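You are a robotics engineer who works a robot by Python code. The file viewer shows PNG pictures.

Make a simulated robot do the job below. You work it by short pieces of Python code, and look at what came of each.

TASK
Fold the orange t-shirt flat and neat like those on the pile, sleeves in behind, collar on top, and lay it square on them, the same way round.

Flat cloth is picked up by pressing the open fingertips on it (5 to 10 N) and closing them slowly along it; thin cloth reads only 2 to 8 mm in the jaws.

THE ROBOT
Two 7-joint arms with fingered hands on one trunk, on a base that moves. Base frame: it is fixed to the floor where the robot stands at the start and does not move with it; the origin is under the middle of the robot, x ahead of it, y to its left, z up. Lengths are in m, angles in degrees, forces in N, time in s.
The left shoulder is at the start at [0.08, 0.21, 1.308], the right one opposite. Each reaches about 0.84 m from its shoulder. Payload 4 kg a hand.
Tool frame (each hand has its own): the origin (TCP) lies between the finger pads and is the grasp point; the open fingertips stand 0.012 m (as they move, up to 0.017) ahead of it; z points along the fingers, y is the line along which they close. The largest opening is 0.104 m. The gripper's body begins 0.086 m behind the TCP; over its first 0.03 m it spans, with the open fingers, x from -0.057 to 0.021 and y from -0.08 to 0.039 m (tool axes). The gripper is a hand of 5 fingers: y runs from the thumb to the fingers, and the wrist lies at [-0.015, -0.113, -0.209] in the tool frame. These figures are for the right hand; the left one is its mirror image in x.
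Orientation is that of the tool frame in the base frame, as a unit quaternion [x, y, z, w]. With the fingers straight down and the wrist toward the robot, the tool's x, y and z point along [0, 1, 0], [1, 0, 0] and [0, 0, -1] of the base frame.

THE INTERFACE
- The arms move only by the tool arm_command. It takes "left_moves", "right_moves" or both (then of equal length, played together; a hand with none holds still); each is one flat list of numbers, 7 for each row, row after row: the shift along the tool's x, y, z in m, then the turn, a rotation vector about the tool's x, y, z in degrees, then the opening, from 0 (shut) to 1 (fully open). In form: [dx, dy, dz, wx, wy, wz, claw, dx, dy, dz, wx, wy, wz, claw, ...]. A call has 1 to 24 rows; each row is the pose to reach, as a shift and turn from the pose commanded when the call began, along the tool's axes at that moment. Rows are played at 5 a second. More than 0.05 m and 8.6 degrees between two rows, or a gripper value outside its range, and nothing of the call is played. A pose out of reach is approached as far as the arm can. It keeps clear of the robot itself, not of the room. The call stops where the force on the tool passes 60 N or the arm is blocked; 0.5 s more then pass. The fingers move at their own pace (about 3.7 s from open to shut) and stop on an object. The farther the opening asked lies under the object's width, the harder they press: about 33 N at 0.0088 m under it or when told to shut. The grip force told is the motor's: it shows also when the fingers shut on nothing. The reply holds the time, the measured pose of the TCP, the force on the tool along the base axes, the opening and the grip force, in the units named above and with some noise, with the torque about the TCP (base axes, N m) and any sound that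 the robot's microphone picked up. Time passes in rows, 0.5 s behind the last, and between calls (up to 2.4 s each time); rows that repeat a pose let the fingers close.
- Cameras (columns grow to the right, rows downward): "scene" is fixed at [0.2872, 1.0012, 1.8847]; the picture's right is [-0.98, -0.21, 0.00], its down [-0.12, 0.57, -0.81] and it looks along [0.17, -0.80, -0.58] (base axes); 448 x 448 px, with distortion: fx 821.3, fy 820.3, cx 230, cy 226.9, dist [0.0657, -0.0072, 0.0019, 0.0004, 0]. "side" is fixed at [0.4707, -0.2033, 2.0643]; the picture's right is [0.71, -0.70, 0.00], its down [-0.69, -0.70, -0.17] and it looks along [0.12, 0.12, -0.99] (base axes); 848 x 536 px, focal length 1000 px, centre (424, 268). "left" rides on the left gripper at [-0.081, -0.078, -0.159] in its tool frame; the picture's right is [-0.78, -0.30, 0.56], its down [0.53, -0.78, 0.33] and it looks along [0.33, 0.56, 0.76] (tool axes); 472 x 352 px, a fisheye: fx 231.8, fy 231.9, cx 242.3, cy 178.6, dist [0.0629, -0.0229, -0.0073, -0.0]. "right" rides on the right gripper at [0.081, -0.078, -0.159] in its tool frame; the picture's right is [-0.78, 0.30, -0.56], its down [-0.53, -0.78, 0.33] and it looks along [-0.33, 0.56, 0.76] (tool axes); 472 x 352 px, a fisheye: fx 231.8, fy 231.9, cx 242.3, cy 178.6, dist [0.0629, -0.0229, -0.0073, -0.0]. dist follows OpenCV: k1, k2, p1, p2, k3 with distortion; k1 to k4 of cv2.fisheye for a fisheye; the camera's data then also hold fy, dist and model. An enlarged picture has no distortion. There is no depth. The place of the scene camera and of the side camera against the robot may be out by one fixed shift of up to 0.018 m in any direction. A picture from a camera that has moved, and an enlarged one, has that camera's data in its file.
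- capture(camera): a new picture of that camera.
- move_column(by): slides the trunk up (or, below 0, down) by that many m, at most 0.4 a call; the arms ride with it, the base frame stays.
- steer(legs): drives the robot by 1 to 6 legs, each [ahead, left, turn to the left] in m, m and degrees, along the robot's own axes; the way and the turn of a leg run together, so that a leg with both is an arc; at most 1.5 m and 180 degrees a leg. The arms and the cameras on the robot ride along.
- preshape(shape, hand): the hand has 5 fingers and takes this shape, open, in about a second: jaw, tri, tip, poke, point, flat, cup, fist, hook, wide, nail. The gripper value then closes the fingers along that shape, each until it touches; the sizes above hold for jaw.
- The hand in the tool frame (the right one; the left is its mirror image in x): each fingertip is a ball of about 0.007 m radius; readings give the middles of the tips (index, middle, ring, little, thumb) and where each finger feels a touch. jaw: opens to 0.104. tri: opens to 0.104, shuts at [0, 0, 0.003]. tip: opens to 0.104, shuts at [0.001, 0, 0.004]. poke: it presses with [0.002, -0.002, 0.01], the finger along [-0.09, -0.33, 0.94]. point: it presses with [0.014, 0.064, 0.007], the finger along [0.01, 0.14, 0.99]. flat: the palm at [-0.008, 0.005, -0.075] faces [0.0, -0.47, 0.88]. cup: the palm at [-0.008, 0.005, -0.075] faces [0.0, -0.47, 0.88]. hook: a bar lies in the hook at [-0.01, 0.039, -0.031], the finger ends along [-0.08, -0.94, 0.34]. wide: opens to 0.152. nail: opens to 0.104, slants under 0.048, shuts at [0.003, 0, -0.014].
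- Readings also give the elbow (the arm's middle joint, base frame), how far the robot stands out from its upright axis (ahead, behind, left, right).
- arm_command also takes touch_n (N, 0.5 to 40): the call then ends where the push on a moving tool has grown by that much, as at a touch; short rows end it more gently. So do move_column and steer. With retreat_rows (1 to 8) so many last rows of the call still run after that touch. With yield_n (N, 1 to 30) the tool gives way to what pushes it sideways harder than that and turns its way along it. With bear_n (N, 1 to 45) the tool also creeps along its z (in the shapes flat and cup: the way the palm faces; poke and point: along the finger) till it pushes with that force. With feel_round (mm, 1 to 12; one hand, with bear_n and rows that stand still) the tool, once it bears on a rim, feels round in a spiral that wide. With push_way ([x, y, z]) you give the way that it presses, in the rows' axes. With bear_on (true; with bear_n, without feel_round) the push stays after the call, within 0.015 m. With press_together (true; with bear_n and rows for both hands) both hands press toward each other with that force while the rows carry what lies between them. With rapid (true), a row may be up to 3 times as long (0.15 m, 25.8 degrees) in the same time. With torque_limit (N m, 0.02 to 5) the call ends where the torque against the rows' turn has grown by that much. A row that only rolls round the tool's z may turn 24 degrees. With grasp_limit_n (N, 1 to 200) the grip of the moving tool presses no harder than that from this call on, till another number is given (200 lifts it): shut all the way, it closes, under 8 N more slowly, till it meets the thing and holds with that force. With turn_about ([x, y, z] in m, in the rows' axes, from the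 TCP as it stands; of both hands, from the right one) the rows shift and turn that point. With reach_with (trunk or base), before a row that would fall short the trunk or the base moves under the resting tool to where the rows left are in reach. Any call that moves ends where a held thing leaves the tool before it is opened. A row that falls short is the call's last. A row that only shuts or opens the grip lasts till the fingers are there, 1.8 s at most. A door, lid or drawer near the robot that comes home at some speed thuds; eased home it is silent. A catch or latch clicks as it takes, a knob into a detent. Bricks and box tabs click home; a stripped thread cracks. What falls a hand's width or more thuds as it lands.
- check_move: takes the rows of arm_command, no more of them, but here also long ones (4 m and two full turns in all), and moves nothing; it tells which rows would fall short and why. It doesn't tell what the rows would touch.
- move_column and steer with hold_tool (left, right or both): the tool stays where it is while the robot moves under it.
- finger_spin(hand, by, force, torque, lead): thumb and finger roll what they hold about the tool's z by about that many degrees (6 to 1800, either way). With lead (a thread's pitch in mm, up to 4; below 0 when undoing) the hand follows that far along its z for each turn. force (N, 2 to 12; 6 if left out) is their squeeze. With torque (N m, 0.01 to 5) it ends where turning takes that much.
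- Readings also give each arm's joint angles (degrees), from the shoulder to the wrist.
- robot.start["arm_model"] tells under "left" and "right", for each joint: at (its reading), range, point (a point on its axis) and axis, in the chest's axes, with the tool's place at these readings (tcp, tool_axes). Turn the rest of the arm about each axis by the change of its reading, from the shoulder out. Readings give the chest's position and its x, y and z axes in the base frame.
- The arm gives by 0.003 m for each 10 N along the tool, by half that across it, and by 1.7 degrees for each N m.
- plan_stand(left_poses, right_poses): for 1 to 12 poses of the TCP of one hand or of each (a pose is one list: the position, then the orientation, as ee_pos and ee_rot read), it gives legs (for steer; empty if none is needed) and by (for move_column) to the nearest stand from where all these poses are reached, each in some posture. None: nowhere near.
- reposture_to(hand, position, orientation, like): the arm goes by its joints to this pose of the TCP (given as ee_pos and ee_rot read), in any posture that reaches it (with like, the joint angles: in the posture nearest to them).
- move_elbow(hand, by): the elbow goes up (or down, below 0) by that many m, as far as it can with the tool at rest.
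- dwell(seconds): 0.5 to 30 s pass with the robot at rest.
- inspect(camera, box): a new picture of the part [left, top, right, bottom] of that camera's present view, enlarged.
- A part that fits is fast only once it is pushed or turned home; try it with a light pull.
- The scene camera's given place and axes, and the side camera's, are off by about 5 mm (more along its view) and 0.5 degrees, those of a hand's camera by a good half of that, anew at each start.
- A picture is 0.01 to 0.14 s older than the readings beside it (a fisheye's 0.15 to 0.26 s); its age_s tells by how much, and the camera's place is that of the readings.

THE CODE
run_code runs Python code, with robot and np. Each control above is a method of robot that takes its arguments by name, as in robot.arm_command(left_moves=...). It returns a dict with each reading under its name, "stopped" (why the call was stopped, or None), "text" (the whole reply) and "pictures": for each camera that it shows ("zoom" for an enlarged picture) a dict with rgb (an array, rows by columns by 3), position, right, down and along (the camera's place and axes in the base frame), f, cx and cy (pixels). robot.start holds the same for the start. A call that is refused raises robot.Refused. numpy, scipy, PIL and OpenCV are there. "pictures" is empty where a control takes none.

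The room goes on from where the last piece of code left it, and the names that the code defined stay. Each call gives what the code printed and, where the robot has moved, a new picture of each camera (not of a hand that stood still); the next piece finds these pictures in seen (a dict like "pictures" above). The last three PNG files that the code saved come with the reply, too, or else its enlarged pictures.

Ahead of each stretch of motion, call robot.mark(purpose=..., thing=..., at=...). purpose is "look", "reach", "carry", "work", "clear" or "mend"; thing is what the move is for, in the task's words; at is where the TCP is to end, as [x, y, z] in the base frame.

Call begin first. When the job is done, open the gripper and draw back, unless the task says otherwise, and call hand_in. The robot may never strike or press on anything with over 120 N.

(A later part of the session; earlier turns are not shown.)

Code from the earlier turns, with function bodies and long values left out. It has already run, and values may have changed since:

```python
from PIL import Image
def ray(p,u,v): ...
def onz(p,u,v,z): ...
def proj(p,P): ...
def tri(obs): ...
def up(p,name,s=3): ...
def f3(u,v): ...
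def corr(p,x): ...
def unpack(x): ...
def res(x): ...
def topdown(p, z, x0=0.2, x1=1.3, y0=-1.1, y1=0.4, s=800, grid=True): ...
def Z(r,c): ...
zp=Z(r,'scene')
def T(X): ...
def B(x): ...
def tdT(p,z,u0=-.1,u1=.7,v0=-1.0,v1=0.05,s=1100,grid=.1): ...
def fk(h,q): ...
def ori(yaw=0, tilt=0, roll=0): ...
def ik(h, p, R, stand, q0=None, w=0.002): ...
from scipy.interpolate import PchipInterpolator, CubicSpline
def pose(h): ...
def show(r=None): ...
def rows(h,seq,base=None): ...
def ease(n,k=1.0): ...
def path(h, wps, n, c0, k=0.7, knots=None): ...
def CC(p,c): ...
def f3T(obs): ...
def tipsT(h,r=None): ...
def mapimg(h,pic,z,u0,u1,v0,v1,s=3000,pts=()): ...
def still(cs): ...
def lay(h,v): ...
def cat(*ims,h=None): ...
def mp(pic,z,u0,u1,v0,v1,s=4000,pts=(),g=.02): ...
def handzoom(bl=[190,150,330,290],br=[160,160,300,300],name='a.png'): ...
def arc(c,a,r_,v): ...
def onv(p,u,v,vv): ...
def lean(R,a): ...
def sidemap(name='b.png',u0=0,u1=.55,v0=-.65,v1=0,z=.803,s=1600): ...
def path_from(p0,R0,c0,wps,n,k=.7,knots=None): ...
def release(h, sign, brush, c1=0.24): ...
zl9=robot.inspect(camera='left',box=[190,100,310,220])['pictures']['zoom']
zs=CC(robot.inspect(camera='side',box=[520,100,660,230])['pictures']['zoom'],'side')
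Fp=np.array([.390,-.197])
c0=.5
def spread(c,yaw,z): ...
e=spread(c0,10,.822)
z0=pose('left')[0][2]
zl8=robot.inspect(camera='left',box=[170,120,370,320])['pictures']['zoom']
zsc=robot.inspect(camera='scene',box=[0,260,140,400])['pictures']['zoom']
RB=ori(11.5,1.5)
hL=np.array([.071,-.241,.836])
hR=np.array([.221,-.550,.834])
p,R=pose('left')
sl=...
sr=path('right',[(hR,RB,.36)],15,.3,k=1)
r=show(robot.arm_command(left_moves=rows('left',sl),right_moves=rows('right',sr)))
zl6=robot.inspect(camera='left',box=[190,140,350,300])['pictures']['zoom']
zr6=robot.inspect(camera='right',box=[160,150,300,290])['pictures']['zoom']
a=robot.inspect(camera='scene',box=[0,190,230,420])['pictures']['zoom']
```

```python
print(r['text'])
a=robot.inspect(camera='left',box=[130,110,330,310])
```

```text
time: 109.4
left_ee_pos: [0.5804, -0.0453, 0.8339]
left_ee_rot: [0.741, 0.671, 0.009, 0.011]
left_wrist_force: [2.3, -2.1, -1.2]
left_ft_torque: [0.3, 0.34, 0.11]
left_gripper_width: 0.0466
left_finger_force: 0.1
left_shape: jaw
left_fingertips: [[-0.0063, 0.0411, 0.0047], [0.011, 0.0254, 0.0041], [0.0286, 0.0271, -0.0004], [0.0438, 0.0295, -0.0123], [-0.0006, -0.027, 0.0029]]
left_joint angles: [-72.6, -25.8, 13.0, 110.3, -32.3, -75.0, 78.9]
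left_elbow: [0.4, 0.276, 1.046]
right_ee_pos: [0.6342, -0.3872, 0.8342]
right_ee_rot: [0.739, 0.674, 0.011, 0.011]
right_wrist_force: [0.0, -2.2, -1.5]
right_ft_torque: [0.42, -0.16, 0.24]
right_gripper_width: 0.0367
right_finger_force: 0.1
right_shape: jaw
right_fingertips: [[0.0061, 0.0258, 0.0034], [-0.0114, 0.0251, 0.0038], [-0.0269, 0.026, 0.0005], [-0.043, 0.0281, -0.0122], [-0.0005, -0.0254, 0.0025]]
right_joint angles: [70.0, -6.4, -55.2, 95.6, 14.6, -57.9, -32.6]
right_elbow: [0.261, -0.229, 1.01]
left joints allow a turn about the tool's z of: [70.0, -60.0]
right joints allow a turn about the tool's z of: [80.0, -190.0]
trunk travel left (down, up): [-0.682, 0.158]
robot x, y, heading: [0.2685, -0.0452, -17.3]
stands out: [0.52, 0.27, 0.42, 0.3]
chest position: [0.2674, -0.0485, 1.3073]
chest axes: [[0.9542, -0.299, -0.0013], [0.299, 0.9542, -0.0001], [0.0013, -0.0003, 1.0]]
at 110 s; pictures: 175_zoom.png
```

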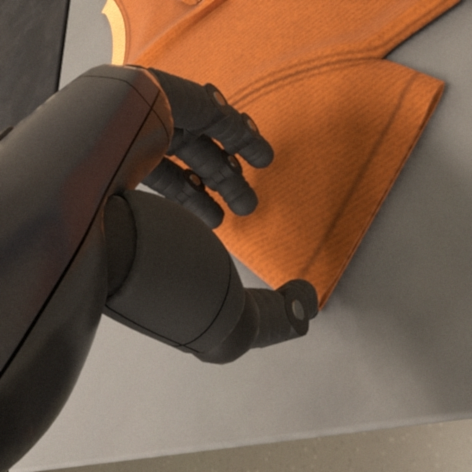

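```python
tl=np.array([.073,-.240,.822]);tr=np.array([.221,-.552,.822])
sl=[(pose('left')[0]+(tl-pose('left')[0])*f,RB,c) for f,c in((.3,.44),(.6,.48),(.85,.44),(1,.39),(1,.38),(1,.38),(1,.38),(1,.38))]
sr=[(pose('right')[0]+(tr-pose('right')[0])*f,RB,.36) for f in(.3,.6,.85,1)]
robot.mark(purpose='reach',thing='orange t-shirt, second sleeve and hem corner',at=list(map(float,B([.073,-.24,.813]))))
r=show(robot.arm_command(left_moves=rows('left',sl[:5]),right_moves=rows('right',sr+sr[-1:])))
print(r['left_fingertips'])
```

```text
t 111.2 stopped None base [-0.228 -0.329] -0.3 chest z 1.3073
left [ 0.073  -0.2408  0.822 ] y [0.98 0.2  0.03] z [ 0.03  0.   -1.  ] F [ 3.1 -0.9 -0.8] w 0.0387 grip 0.1 q [-72.4, -24.9, 13.0, 107.6, -32.7, -73.2, 79.7] elb [-0.2   0.01  1.04]
right [ 0.2203 -0.5522  0.8216] y [0.98 0.2  0.02] z [ 0.02  0.   -1.  ] F [-2.1 -0.4  0.3] w 0.0367 grip 0.0 q [69.9, -6.4, -54.6, 93.4, 14.8, -56.3, -33.7] elb [-0.18 -0.51  1.01]
[[-0.0059, 0.0272, 0.0043], [0.0112, 0.0269, 0.0044], [0.0282, 0.0281, -0.0001], [0.0427, 0.0294, -0.0123], [-0.0003, -0.0285, 0.0037]]
at 111 s; pictures: scene, right, left, side
```

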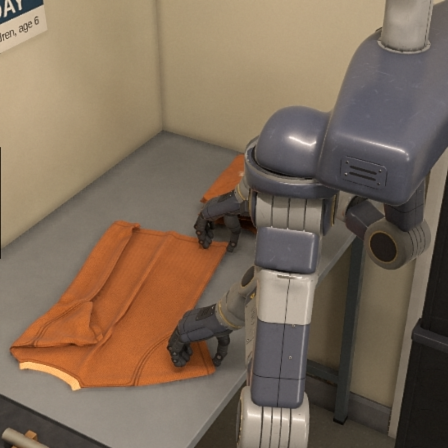

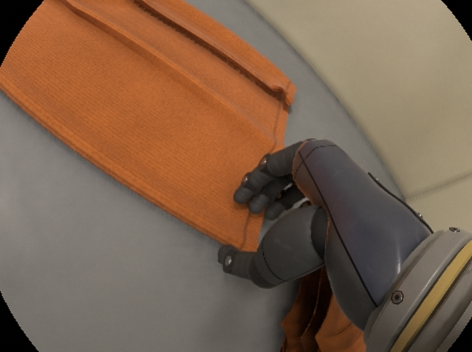

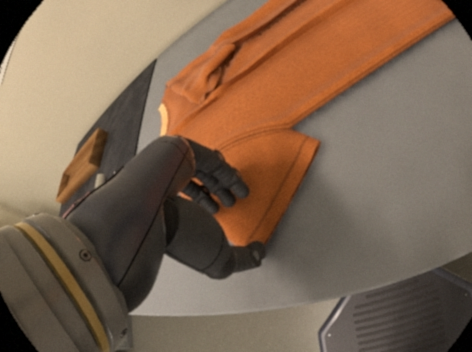

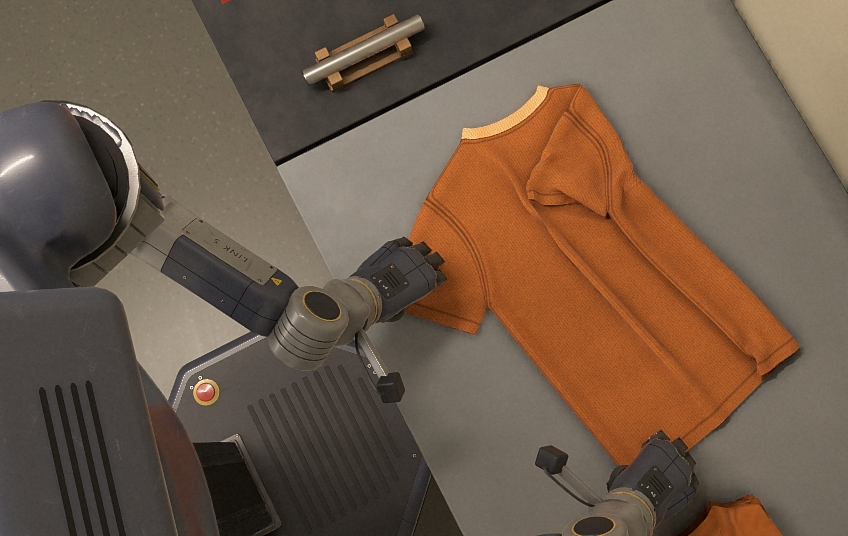

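```python
cl=[.38]*5+list(np.linspace(.38,0,11)[1:])+[0,0];cr=[min(c,.36) for c in cl]
robot.mark(purpose='work',thing='orange t-shirt, pinch the second sleeve and hem corner',at=list(map(float,B([.073,-.24,.813]))))
r=show(robot.arm_command(left_moves=still(cl),right_moves=still(cr),bear_n=6))
print(r['left_fingertips'],r['right_fingertips'])
zl5,zr5=handzoom()
```

```text
t 117.5 stopped None base [-0.228 -0.329] -0.3 chest z 1.3074
left [ 0.0739 -0.2411  0.8122] y [0.98 0.2  0.04] z [ 0.04 -0.   -1.  ] F [ 1.3 -1.6  7.9] w 0.0045 grip 33.3 q [-72.0, -24.8, 12.6, 105.4, -33.8, -71.0, 81.3] elb [-0.2   0.01  1.04]
right [ 0.2207 -0.5517  0.8128] y [0.98 0.2  0.03] z [ 0.03  0.   -1.  ] F [0.7 0.7 6.7] w 0.0046 grip 33.0 q [69.3, -6.2, -54.0, 91.4, 15.6, -54.2, -34.5] elb [-0.18 -0.51  1.01]
[[-0.0069, 0.0104, 0.0039], [0.011, 0.0086, 0.0029], [0.0268, 0.0045, 0.0007], [0.0431, 0.0071, -0.0125], [-0.0013, -0.0023, 0.0002]] [[0.0082, 0.0096, 0.0032], [-0.0115, 0.0091, 0.0016], [-0.0268, 0.0053, 0.0013], [-0.0434, 0.0083, -0.0124], [0.0003, 0.0017, -0.0012]]
at 118 s; pictures: scene, right, left, side, a.png
```

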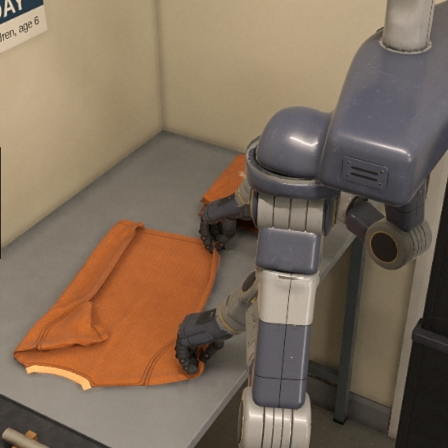

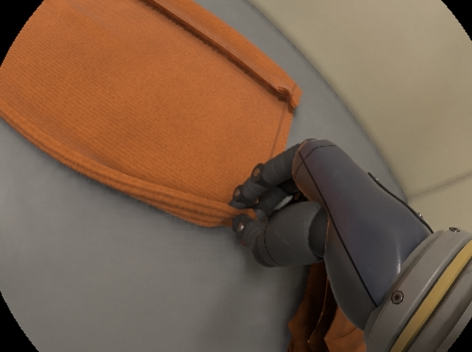

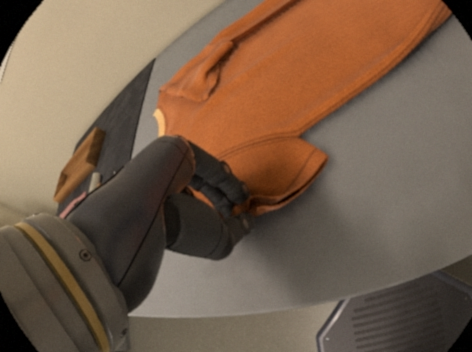

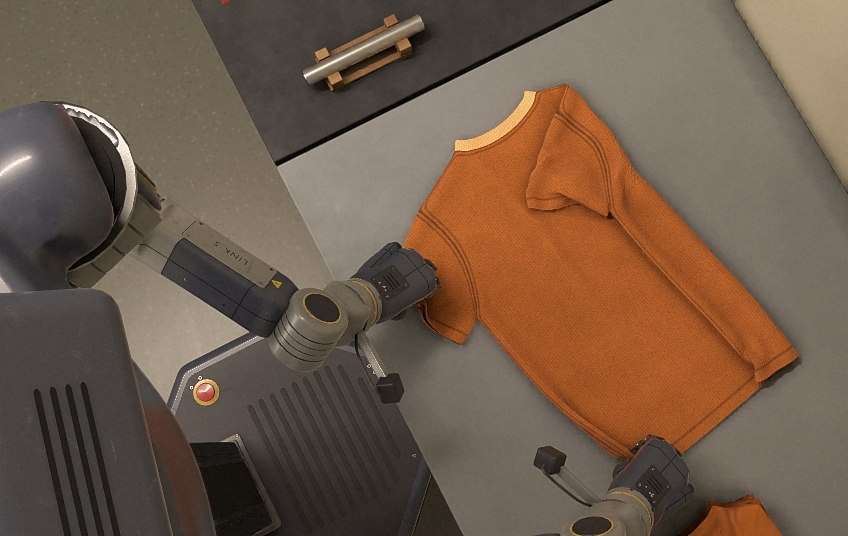

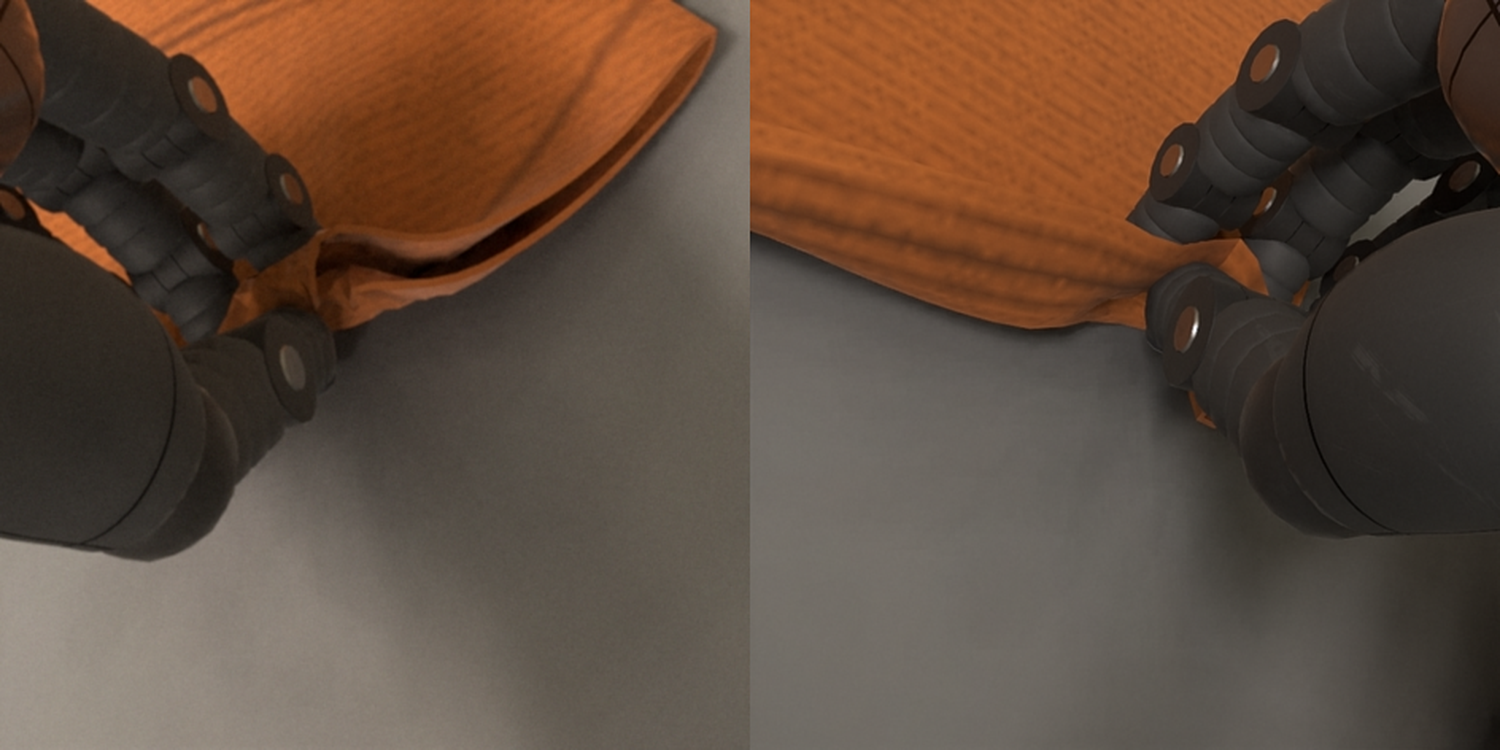

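```python
sidemap('b.png',0,.55,-.62,-.02,s=2000)
sd=CC(seen['side'],'side')
for n,uv in dict(colN=(454,141),colF=(527,91),shA=(567,84),hemA=(799,356),armpitB=(477,319),midA=(700,240),mid2=(632,165)).items():print(n,T(onz(sd,*uv,.803)).round(4))
```

```text
colN [ 0.2211 -0.0799  0.803 ]
colF [ 0.3389 -0.0634  0.803 ]
shA [ 0.3906 -0.0793  0.803 ]
hemA [ 0.4779 -0.5307  0.803 ]
armpitB [ 0.138  -0.3019  0.803 ]
midA [ 0.4416 -0.3434  0.803 ]
mid2 [ 0.4128 -0.2158  0.803 ]
at 119 s; pictures: b.png
```

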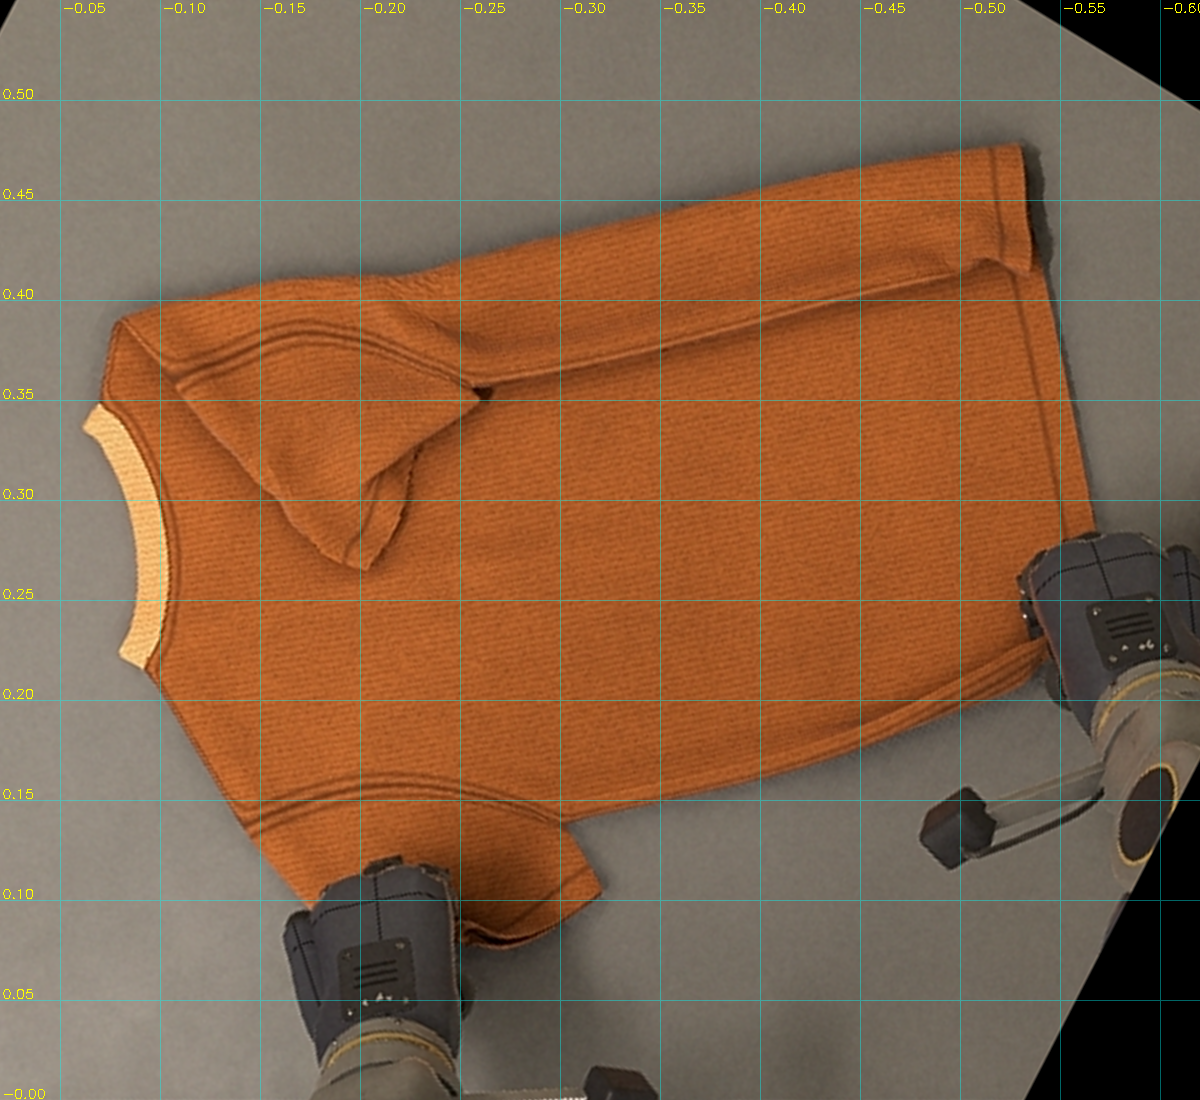

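```python
a_=np.radians(10.5);eu=np.array([np.cos(a_),np.sin(a_),0]);ev=np.array([-np.sin(a_),np.cos(a_),0]);SO=np.array([.28,-.0715,.803])
def SP(x,y,h):return SO+eu*x+ev*y+[0,0,h]
Xs=0.2335-(0.2335+0.028)*np.r_[0,0,ease(18,.6)][1:]
hl=PchipInterpolator([-.028,.03,.095,.15,.22,.2335],[.031,.078,.124,.095,.030,.016])
hr=PchipInterpolator([.058,.10,.135,.1457],[.022,.050,.028,.016])
sl=[];sr=[]
for X in Xs:
    tilt=np.interp(X,[-.028,.1,.2335],[-18,-3,1.5])
    sl.append((SP(-X,-.129,float(hl(X))),ori(11,tilt),0))
    Xr=np.clip(.1457-(.175-X)*(.1457-.058)/(.175-.035),.058,.1457)
    sr.append((SP(-Xr,-.461,float(hr(Xr))),ori(11,np.interp(Xr,[.058,.1457],[-18,1.5])),0))
print(np.round([np.linalg.norm(a[0]-b[0]) for a,b in zip(sl,sr)],3))
print(robot.check_move(left_moves=rows('left',sl),right_moves=rows('right',sr))['text'])
robot.mark(purpose='work',thing='orange t-shirt, fold the second side in',at=list(map(float,B(sl[-1][0]))))
r=show(robot.arm_command(left_moves=rows('left',sl),right_moves=rows('right',sr)))
zl5,zr5=handzoom([150,90,410,350],[90,100,330,340])
sidemap('b.png',0,.55,-.62,-.02,s=2000)
```

```text
[0.343 0.342 0.34  0.338 0.338 0.338 0.338 0.339 0.339 0.34  0.34  0.339
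 0.338 0.338 0.338 0.338 0.34  0.342 0.343]
every row is in reach
left fingertips at the last pose, as now bent (base frame): [[0.851, -0.086, 0.818], [0.85, -0.068, 0.82], [0.849, -0.051, 0.824], [0.857, -0.036, 0.835], [0.841, -0.079, 0.826]]
right fingertips at the last pose, as now bent (base frame): [[0.729, -0.393, 0.815], [0.726, -0.412, 0.815], [0.722, -0.427, 0.819], [0.725, -0.444, 0.831], [0.722, -0.4, 0.821]]
t 123.0 stopped None base [-0.228 -0.329] -0.3 chest z 1.3077
left [ 0.3308 -0.1932  0.8253] y [ 0.93  0.18 -0.32] z [-0.32 -0.05 -0.95] F [ 1.9 -1.   0. ] w 0.0025 grip 33.0 q [-31.3, 36.8, 44.8, 58.7, -27.3, -68.7, 5.8] elb [-0.01 -0.22  1.06]
right [ 0.308  -0.537   0.8211] y [ 0.93  0.18 -0.31] z [-0.31 -0.06 -0.95] F [-0.3  0.6 -0.1] w 0.0032 grip 33.1 q [33.1, 36.0, -57.0, 64.2, 27.9, -67.3, 5.1] elb [-0.02 -0.65  1.06]
at 124 s; pictures: scene, right, left, side, a.png, b.png
```

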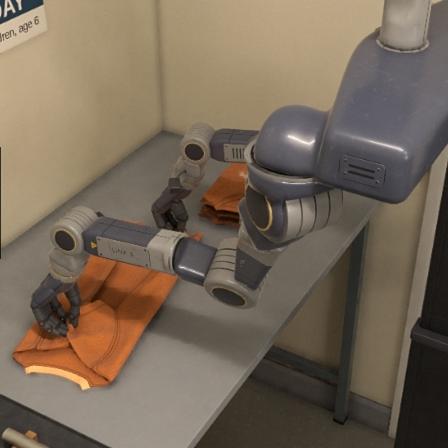

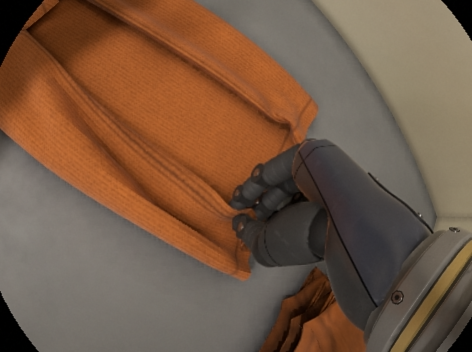

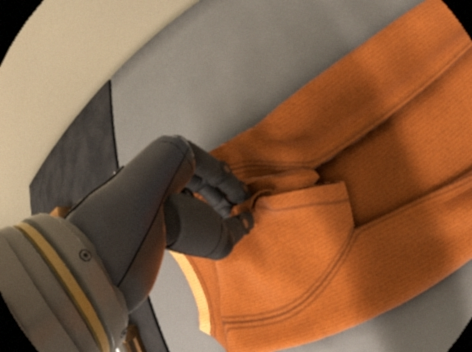

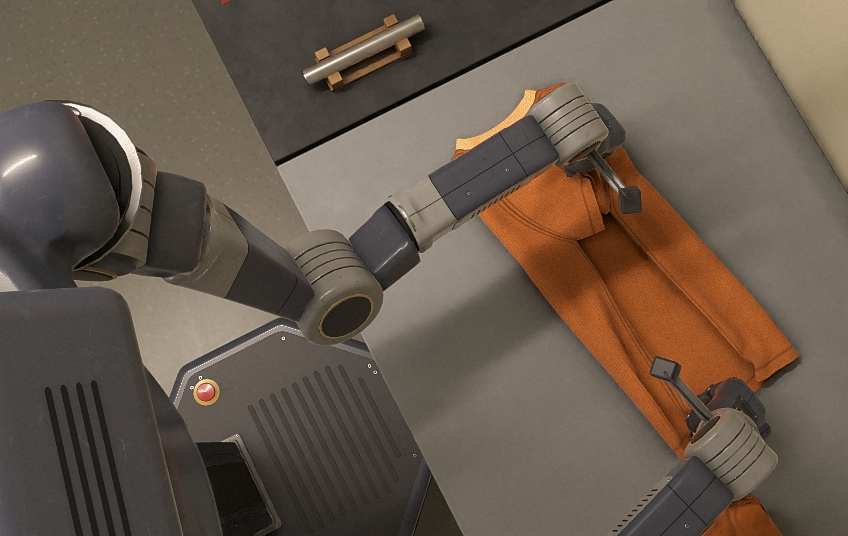

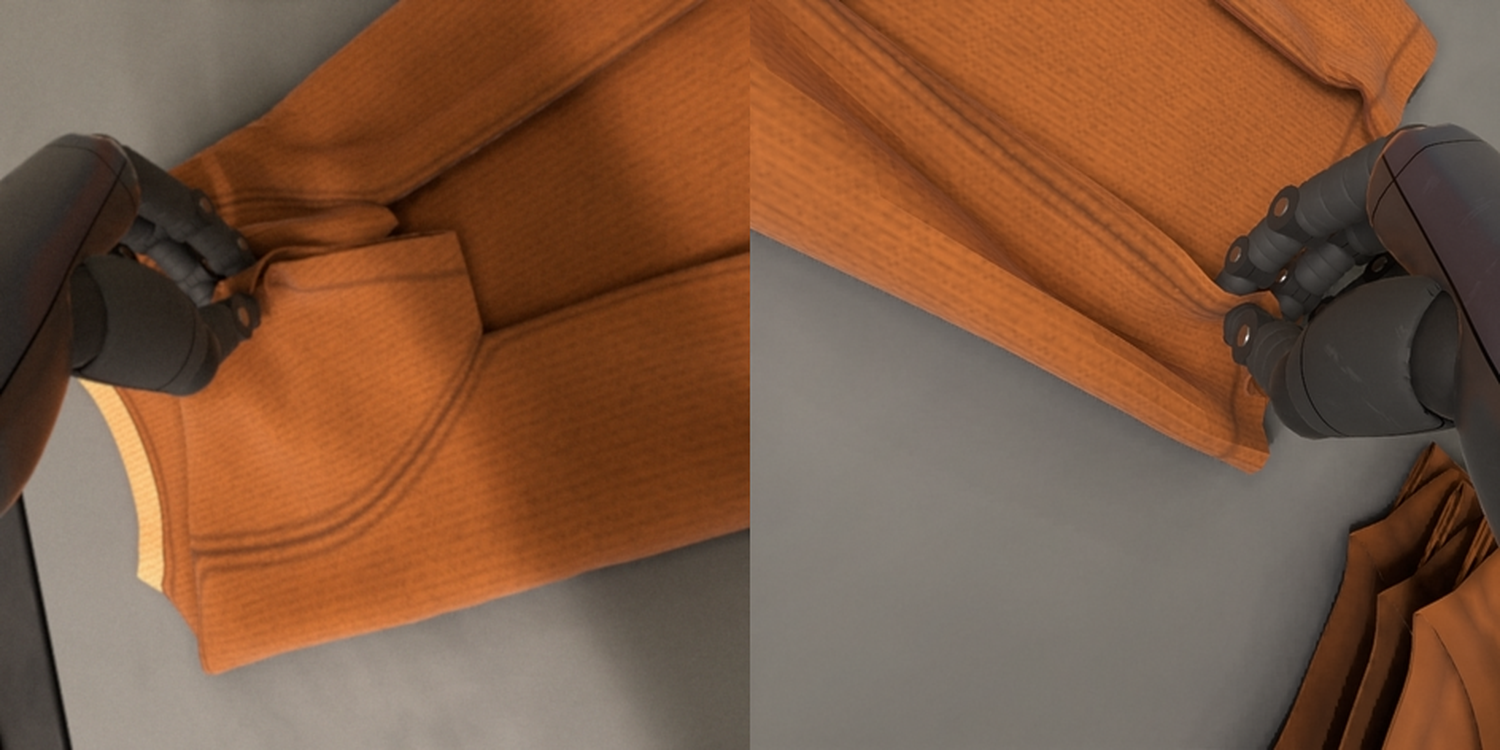

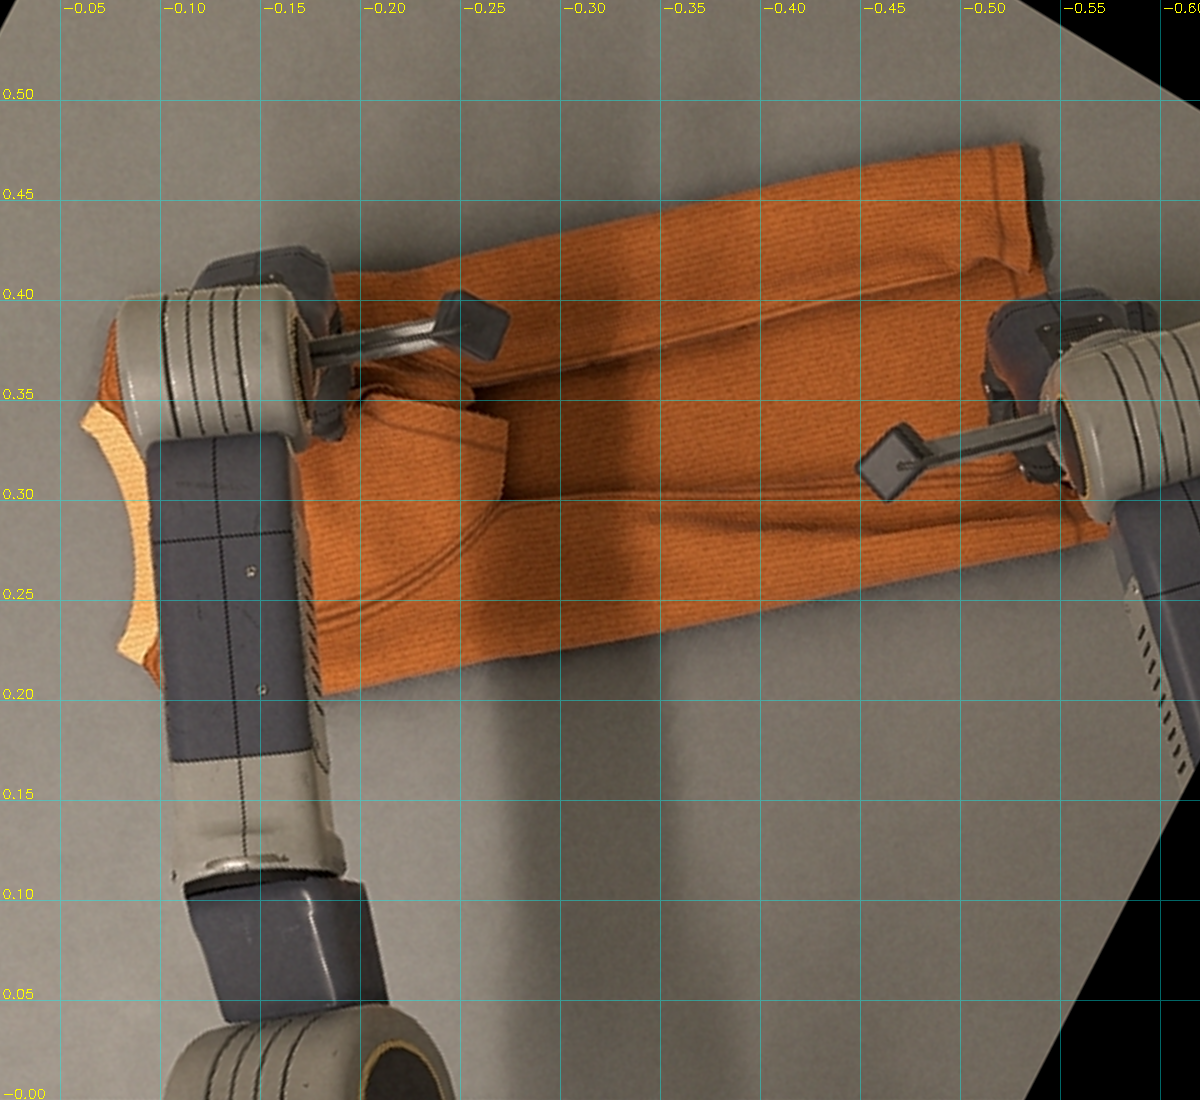

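```python
def relB(h,take,brush,up):
    p,R=pose(h)
    s=[(p+eu*take*f+[0,0,up*f],R,0) for f in(.5,1)];p=s[-1][0]
    s+=[(p+eu*c*.05+[0,0,c*.018],R,c) for c in(.06,.12,.18,.24)];p=s[-1][0]
    s+=[(p+eu*brush*f+[0,0,z],R,.24) for f,z in((.4,-.001),(.8,0),(1.1,.012),(1.2,.035))]
    return s
sl=relB('left',.003,.026,.007);sr=relB('right',.016,.032,.002)
sl+=path_from(sl[-1][0],sl[-1][1],.24,[([.36,-.15,.93],ori(0,-5),.36)],4,k=.3)
sr+=path_from(sr[-1][0],sr[-1][1],.24,[([.32,-.53,.92],ori(15,-5),.36)],4,k=.3)
print(robot.check_move(left_moves=rows('left',sl),right_moves=rows('right',sr))['text'])
robot.mark(purpose='clear',thing='orange t-shirt, second side',at=list(map(float,B(sl[-1][0]))))
r=show(robot.arm_command(left_moves=rows('left',sl),right_moves=rows('right',sr)))
zl5,zr5=handzoom([190,110,430,350],[20,80,280,340])
sidemap('b.png',0,.55,-.62,-.02,s=2000)
a=robot.inspect(camera='scene',box=[0,190,230,420])['pictures']['zoom'];Image.fromarray(a['rgb']).resize((896,896),Image.LANCZOS).save('c.png')
```

```text
every row is in reach
left fingertips at the last pose, as now bent (base frame): [[0.891, -0.055, 0.925], [0.893, -0.035, 0.926], [0.894, -0.02, 0.929], [0.902, -0.006, 0.941], [0.881, -0.044, 0.93]]
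right fingertips at the last pose, as now bent (base frame): [[0.744, -0.389, 0.915], [0.741, -0.409, 0.916], [0.737, -0.423, 0.92], [0.739, -0.439, 0.931], [0.736, -0.396, 0.921]]
t 131.1 stopped None base [-0.228 -0.329] -0.3 chest z 1.3079
left [ 0.3598 -0.1497  0.9302] y [ 1.    0.01 -0.09] z [-0.09 -0.   -1.  ] F [ 2.9 -0.8 -2.1] w 0.0378 grip 0.3 q [-29.6, 36.3, 44.9, 78.4, -17.1, -73.4, -15.2] elb [-0.01 -0.22  1.06]
right [ 0.3197 -0.5293  0.9202] y [ 0.96  0.25 -0.09] z [-0.09 -0.03 -1.  ] F [-0.5 -1.3 -1.7] w 0.0367 grip 0.1 q [41.4, 34.6, -57.4, 84.7, 27.6, -71.3, 2.8] elb [-0.04 -0.66  1.06]
at 131 s; pictures: scene, right, left, side, a.png, b.png, c.png
```

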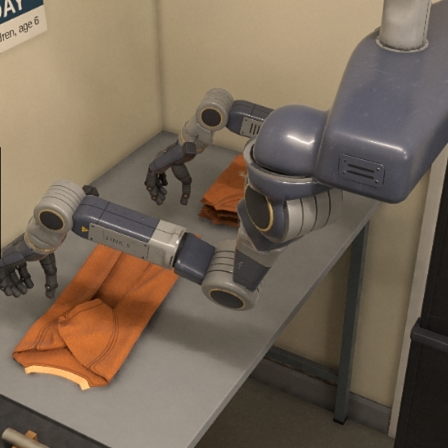

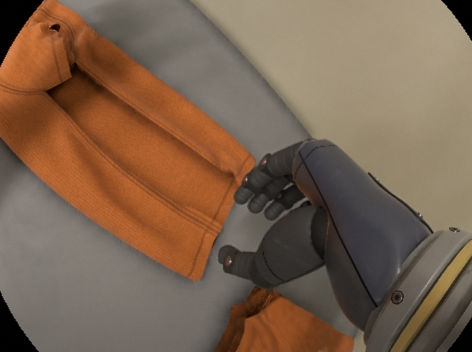

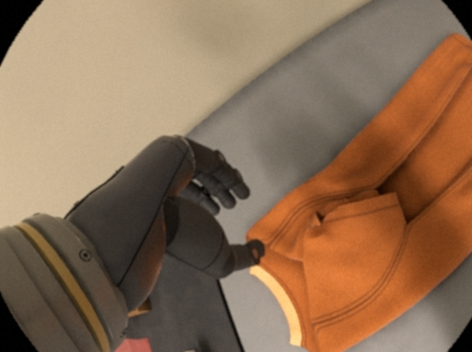

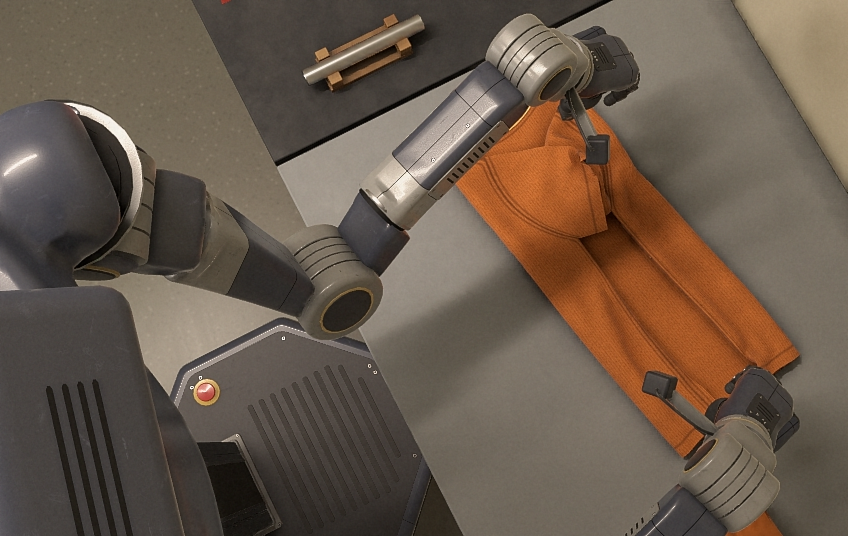

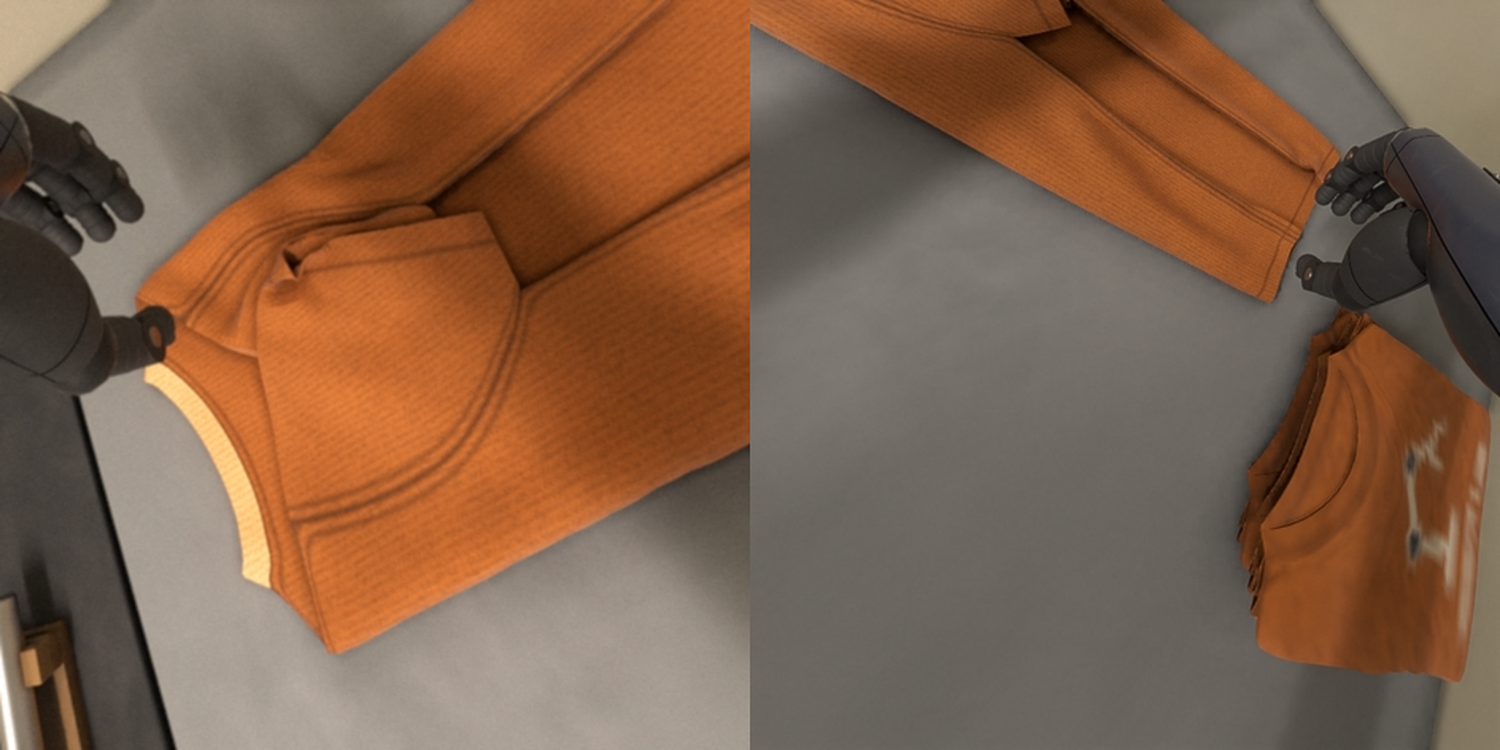

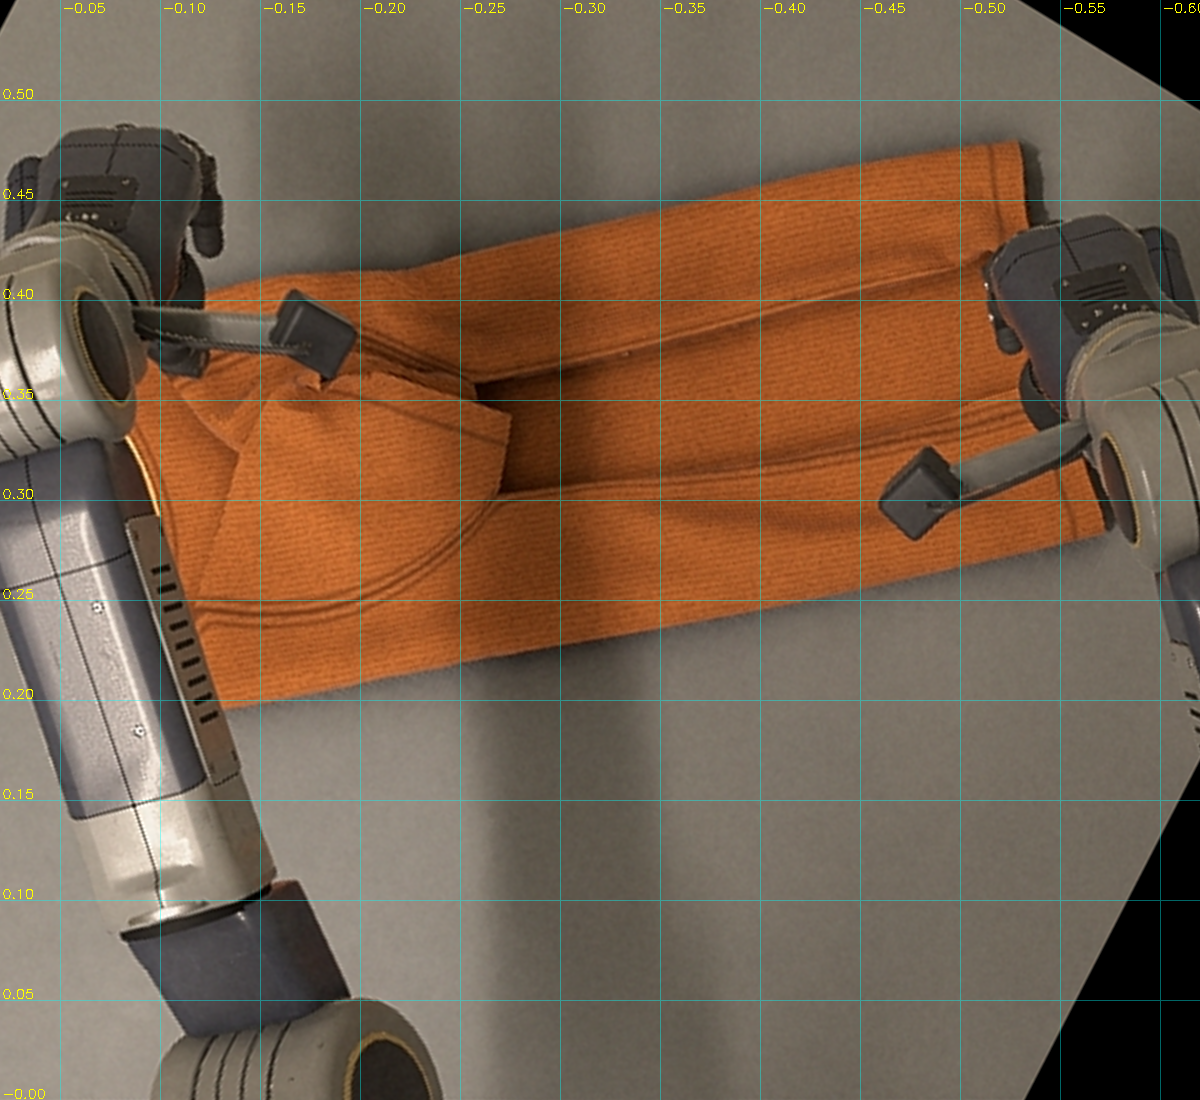

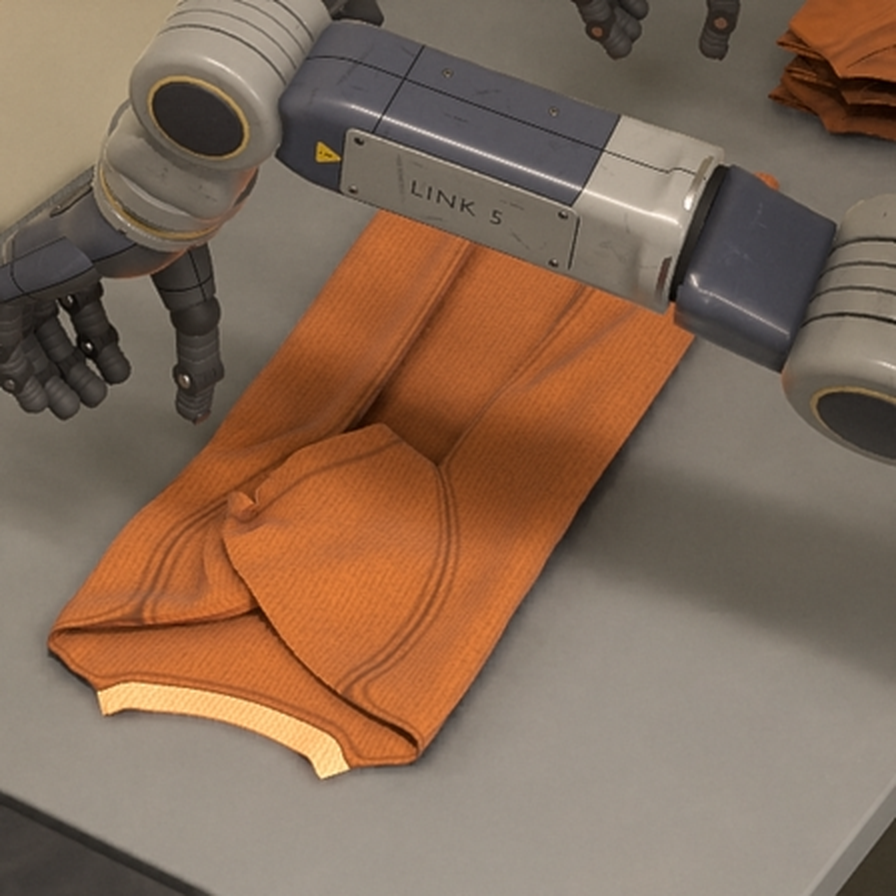

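```python
S6=dict(seen)
for sep in(.17,):
  for psi,rho in[(0,0),(10,0),(20,0),(25,0),(30,0),(10,8),(15,8),(20,8),(15,12),(10,15),(20,5)]:
    a=rows('left',[([.25,-.33+sep/2,.84],ori(-psi,0,-rho),.36)]);b=rows('right',[([.25,-.33-sep/2,.84],ori(psi,0,rho),.36)])
    print(sep,psi,rho,robot.check_move(left_moves=a,right_moves=b)['text'].split('\nleft fing')[0][:260].replace('\n',' | '))
zp2=robot.inspect(camera='right',box=[200,275,370,352])['pictures']['zoom']
Image.fromarray(cat(tdT(zp2,.848,.08,.40,-.98,-.6,2000,.05),tdT(CC(zp,'scene') if False else zp,.848,.08,.40,-.98,-.6,2000,.05))).save('a.png')
```

```text
0.17 0 0 every row is in reach
0.17 10 0 every row is in reach
0.17 20 0 every row is in reach
0.17 25 0 every row is in reach
0.17 30 0 every row is in reach
0.17 10 8 every row is in reach
0.17 15 8 every row is in reach
0.17 20 8 every row is in reach
0.17 15 12 every row is in reach
0.17 10 15 every row is in reach
0.17 20 5 every row is in reach
at 131 s; pictures: scene, side, a.png
```

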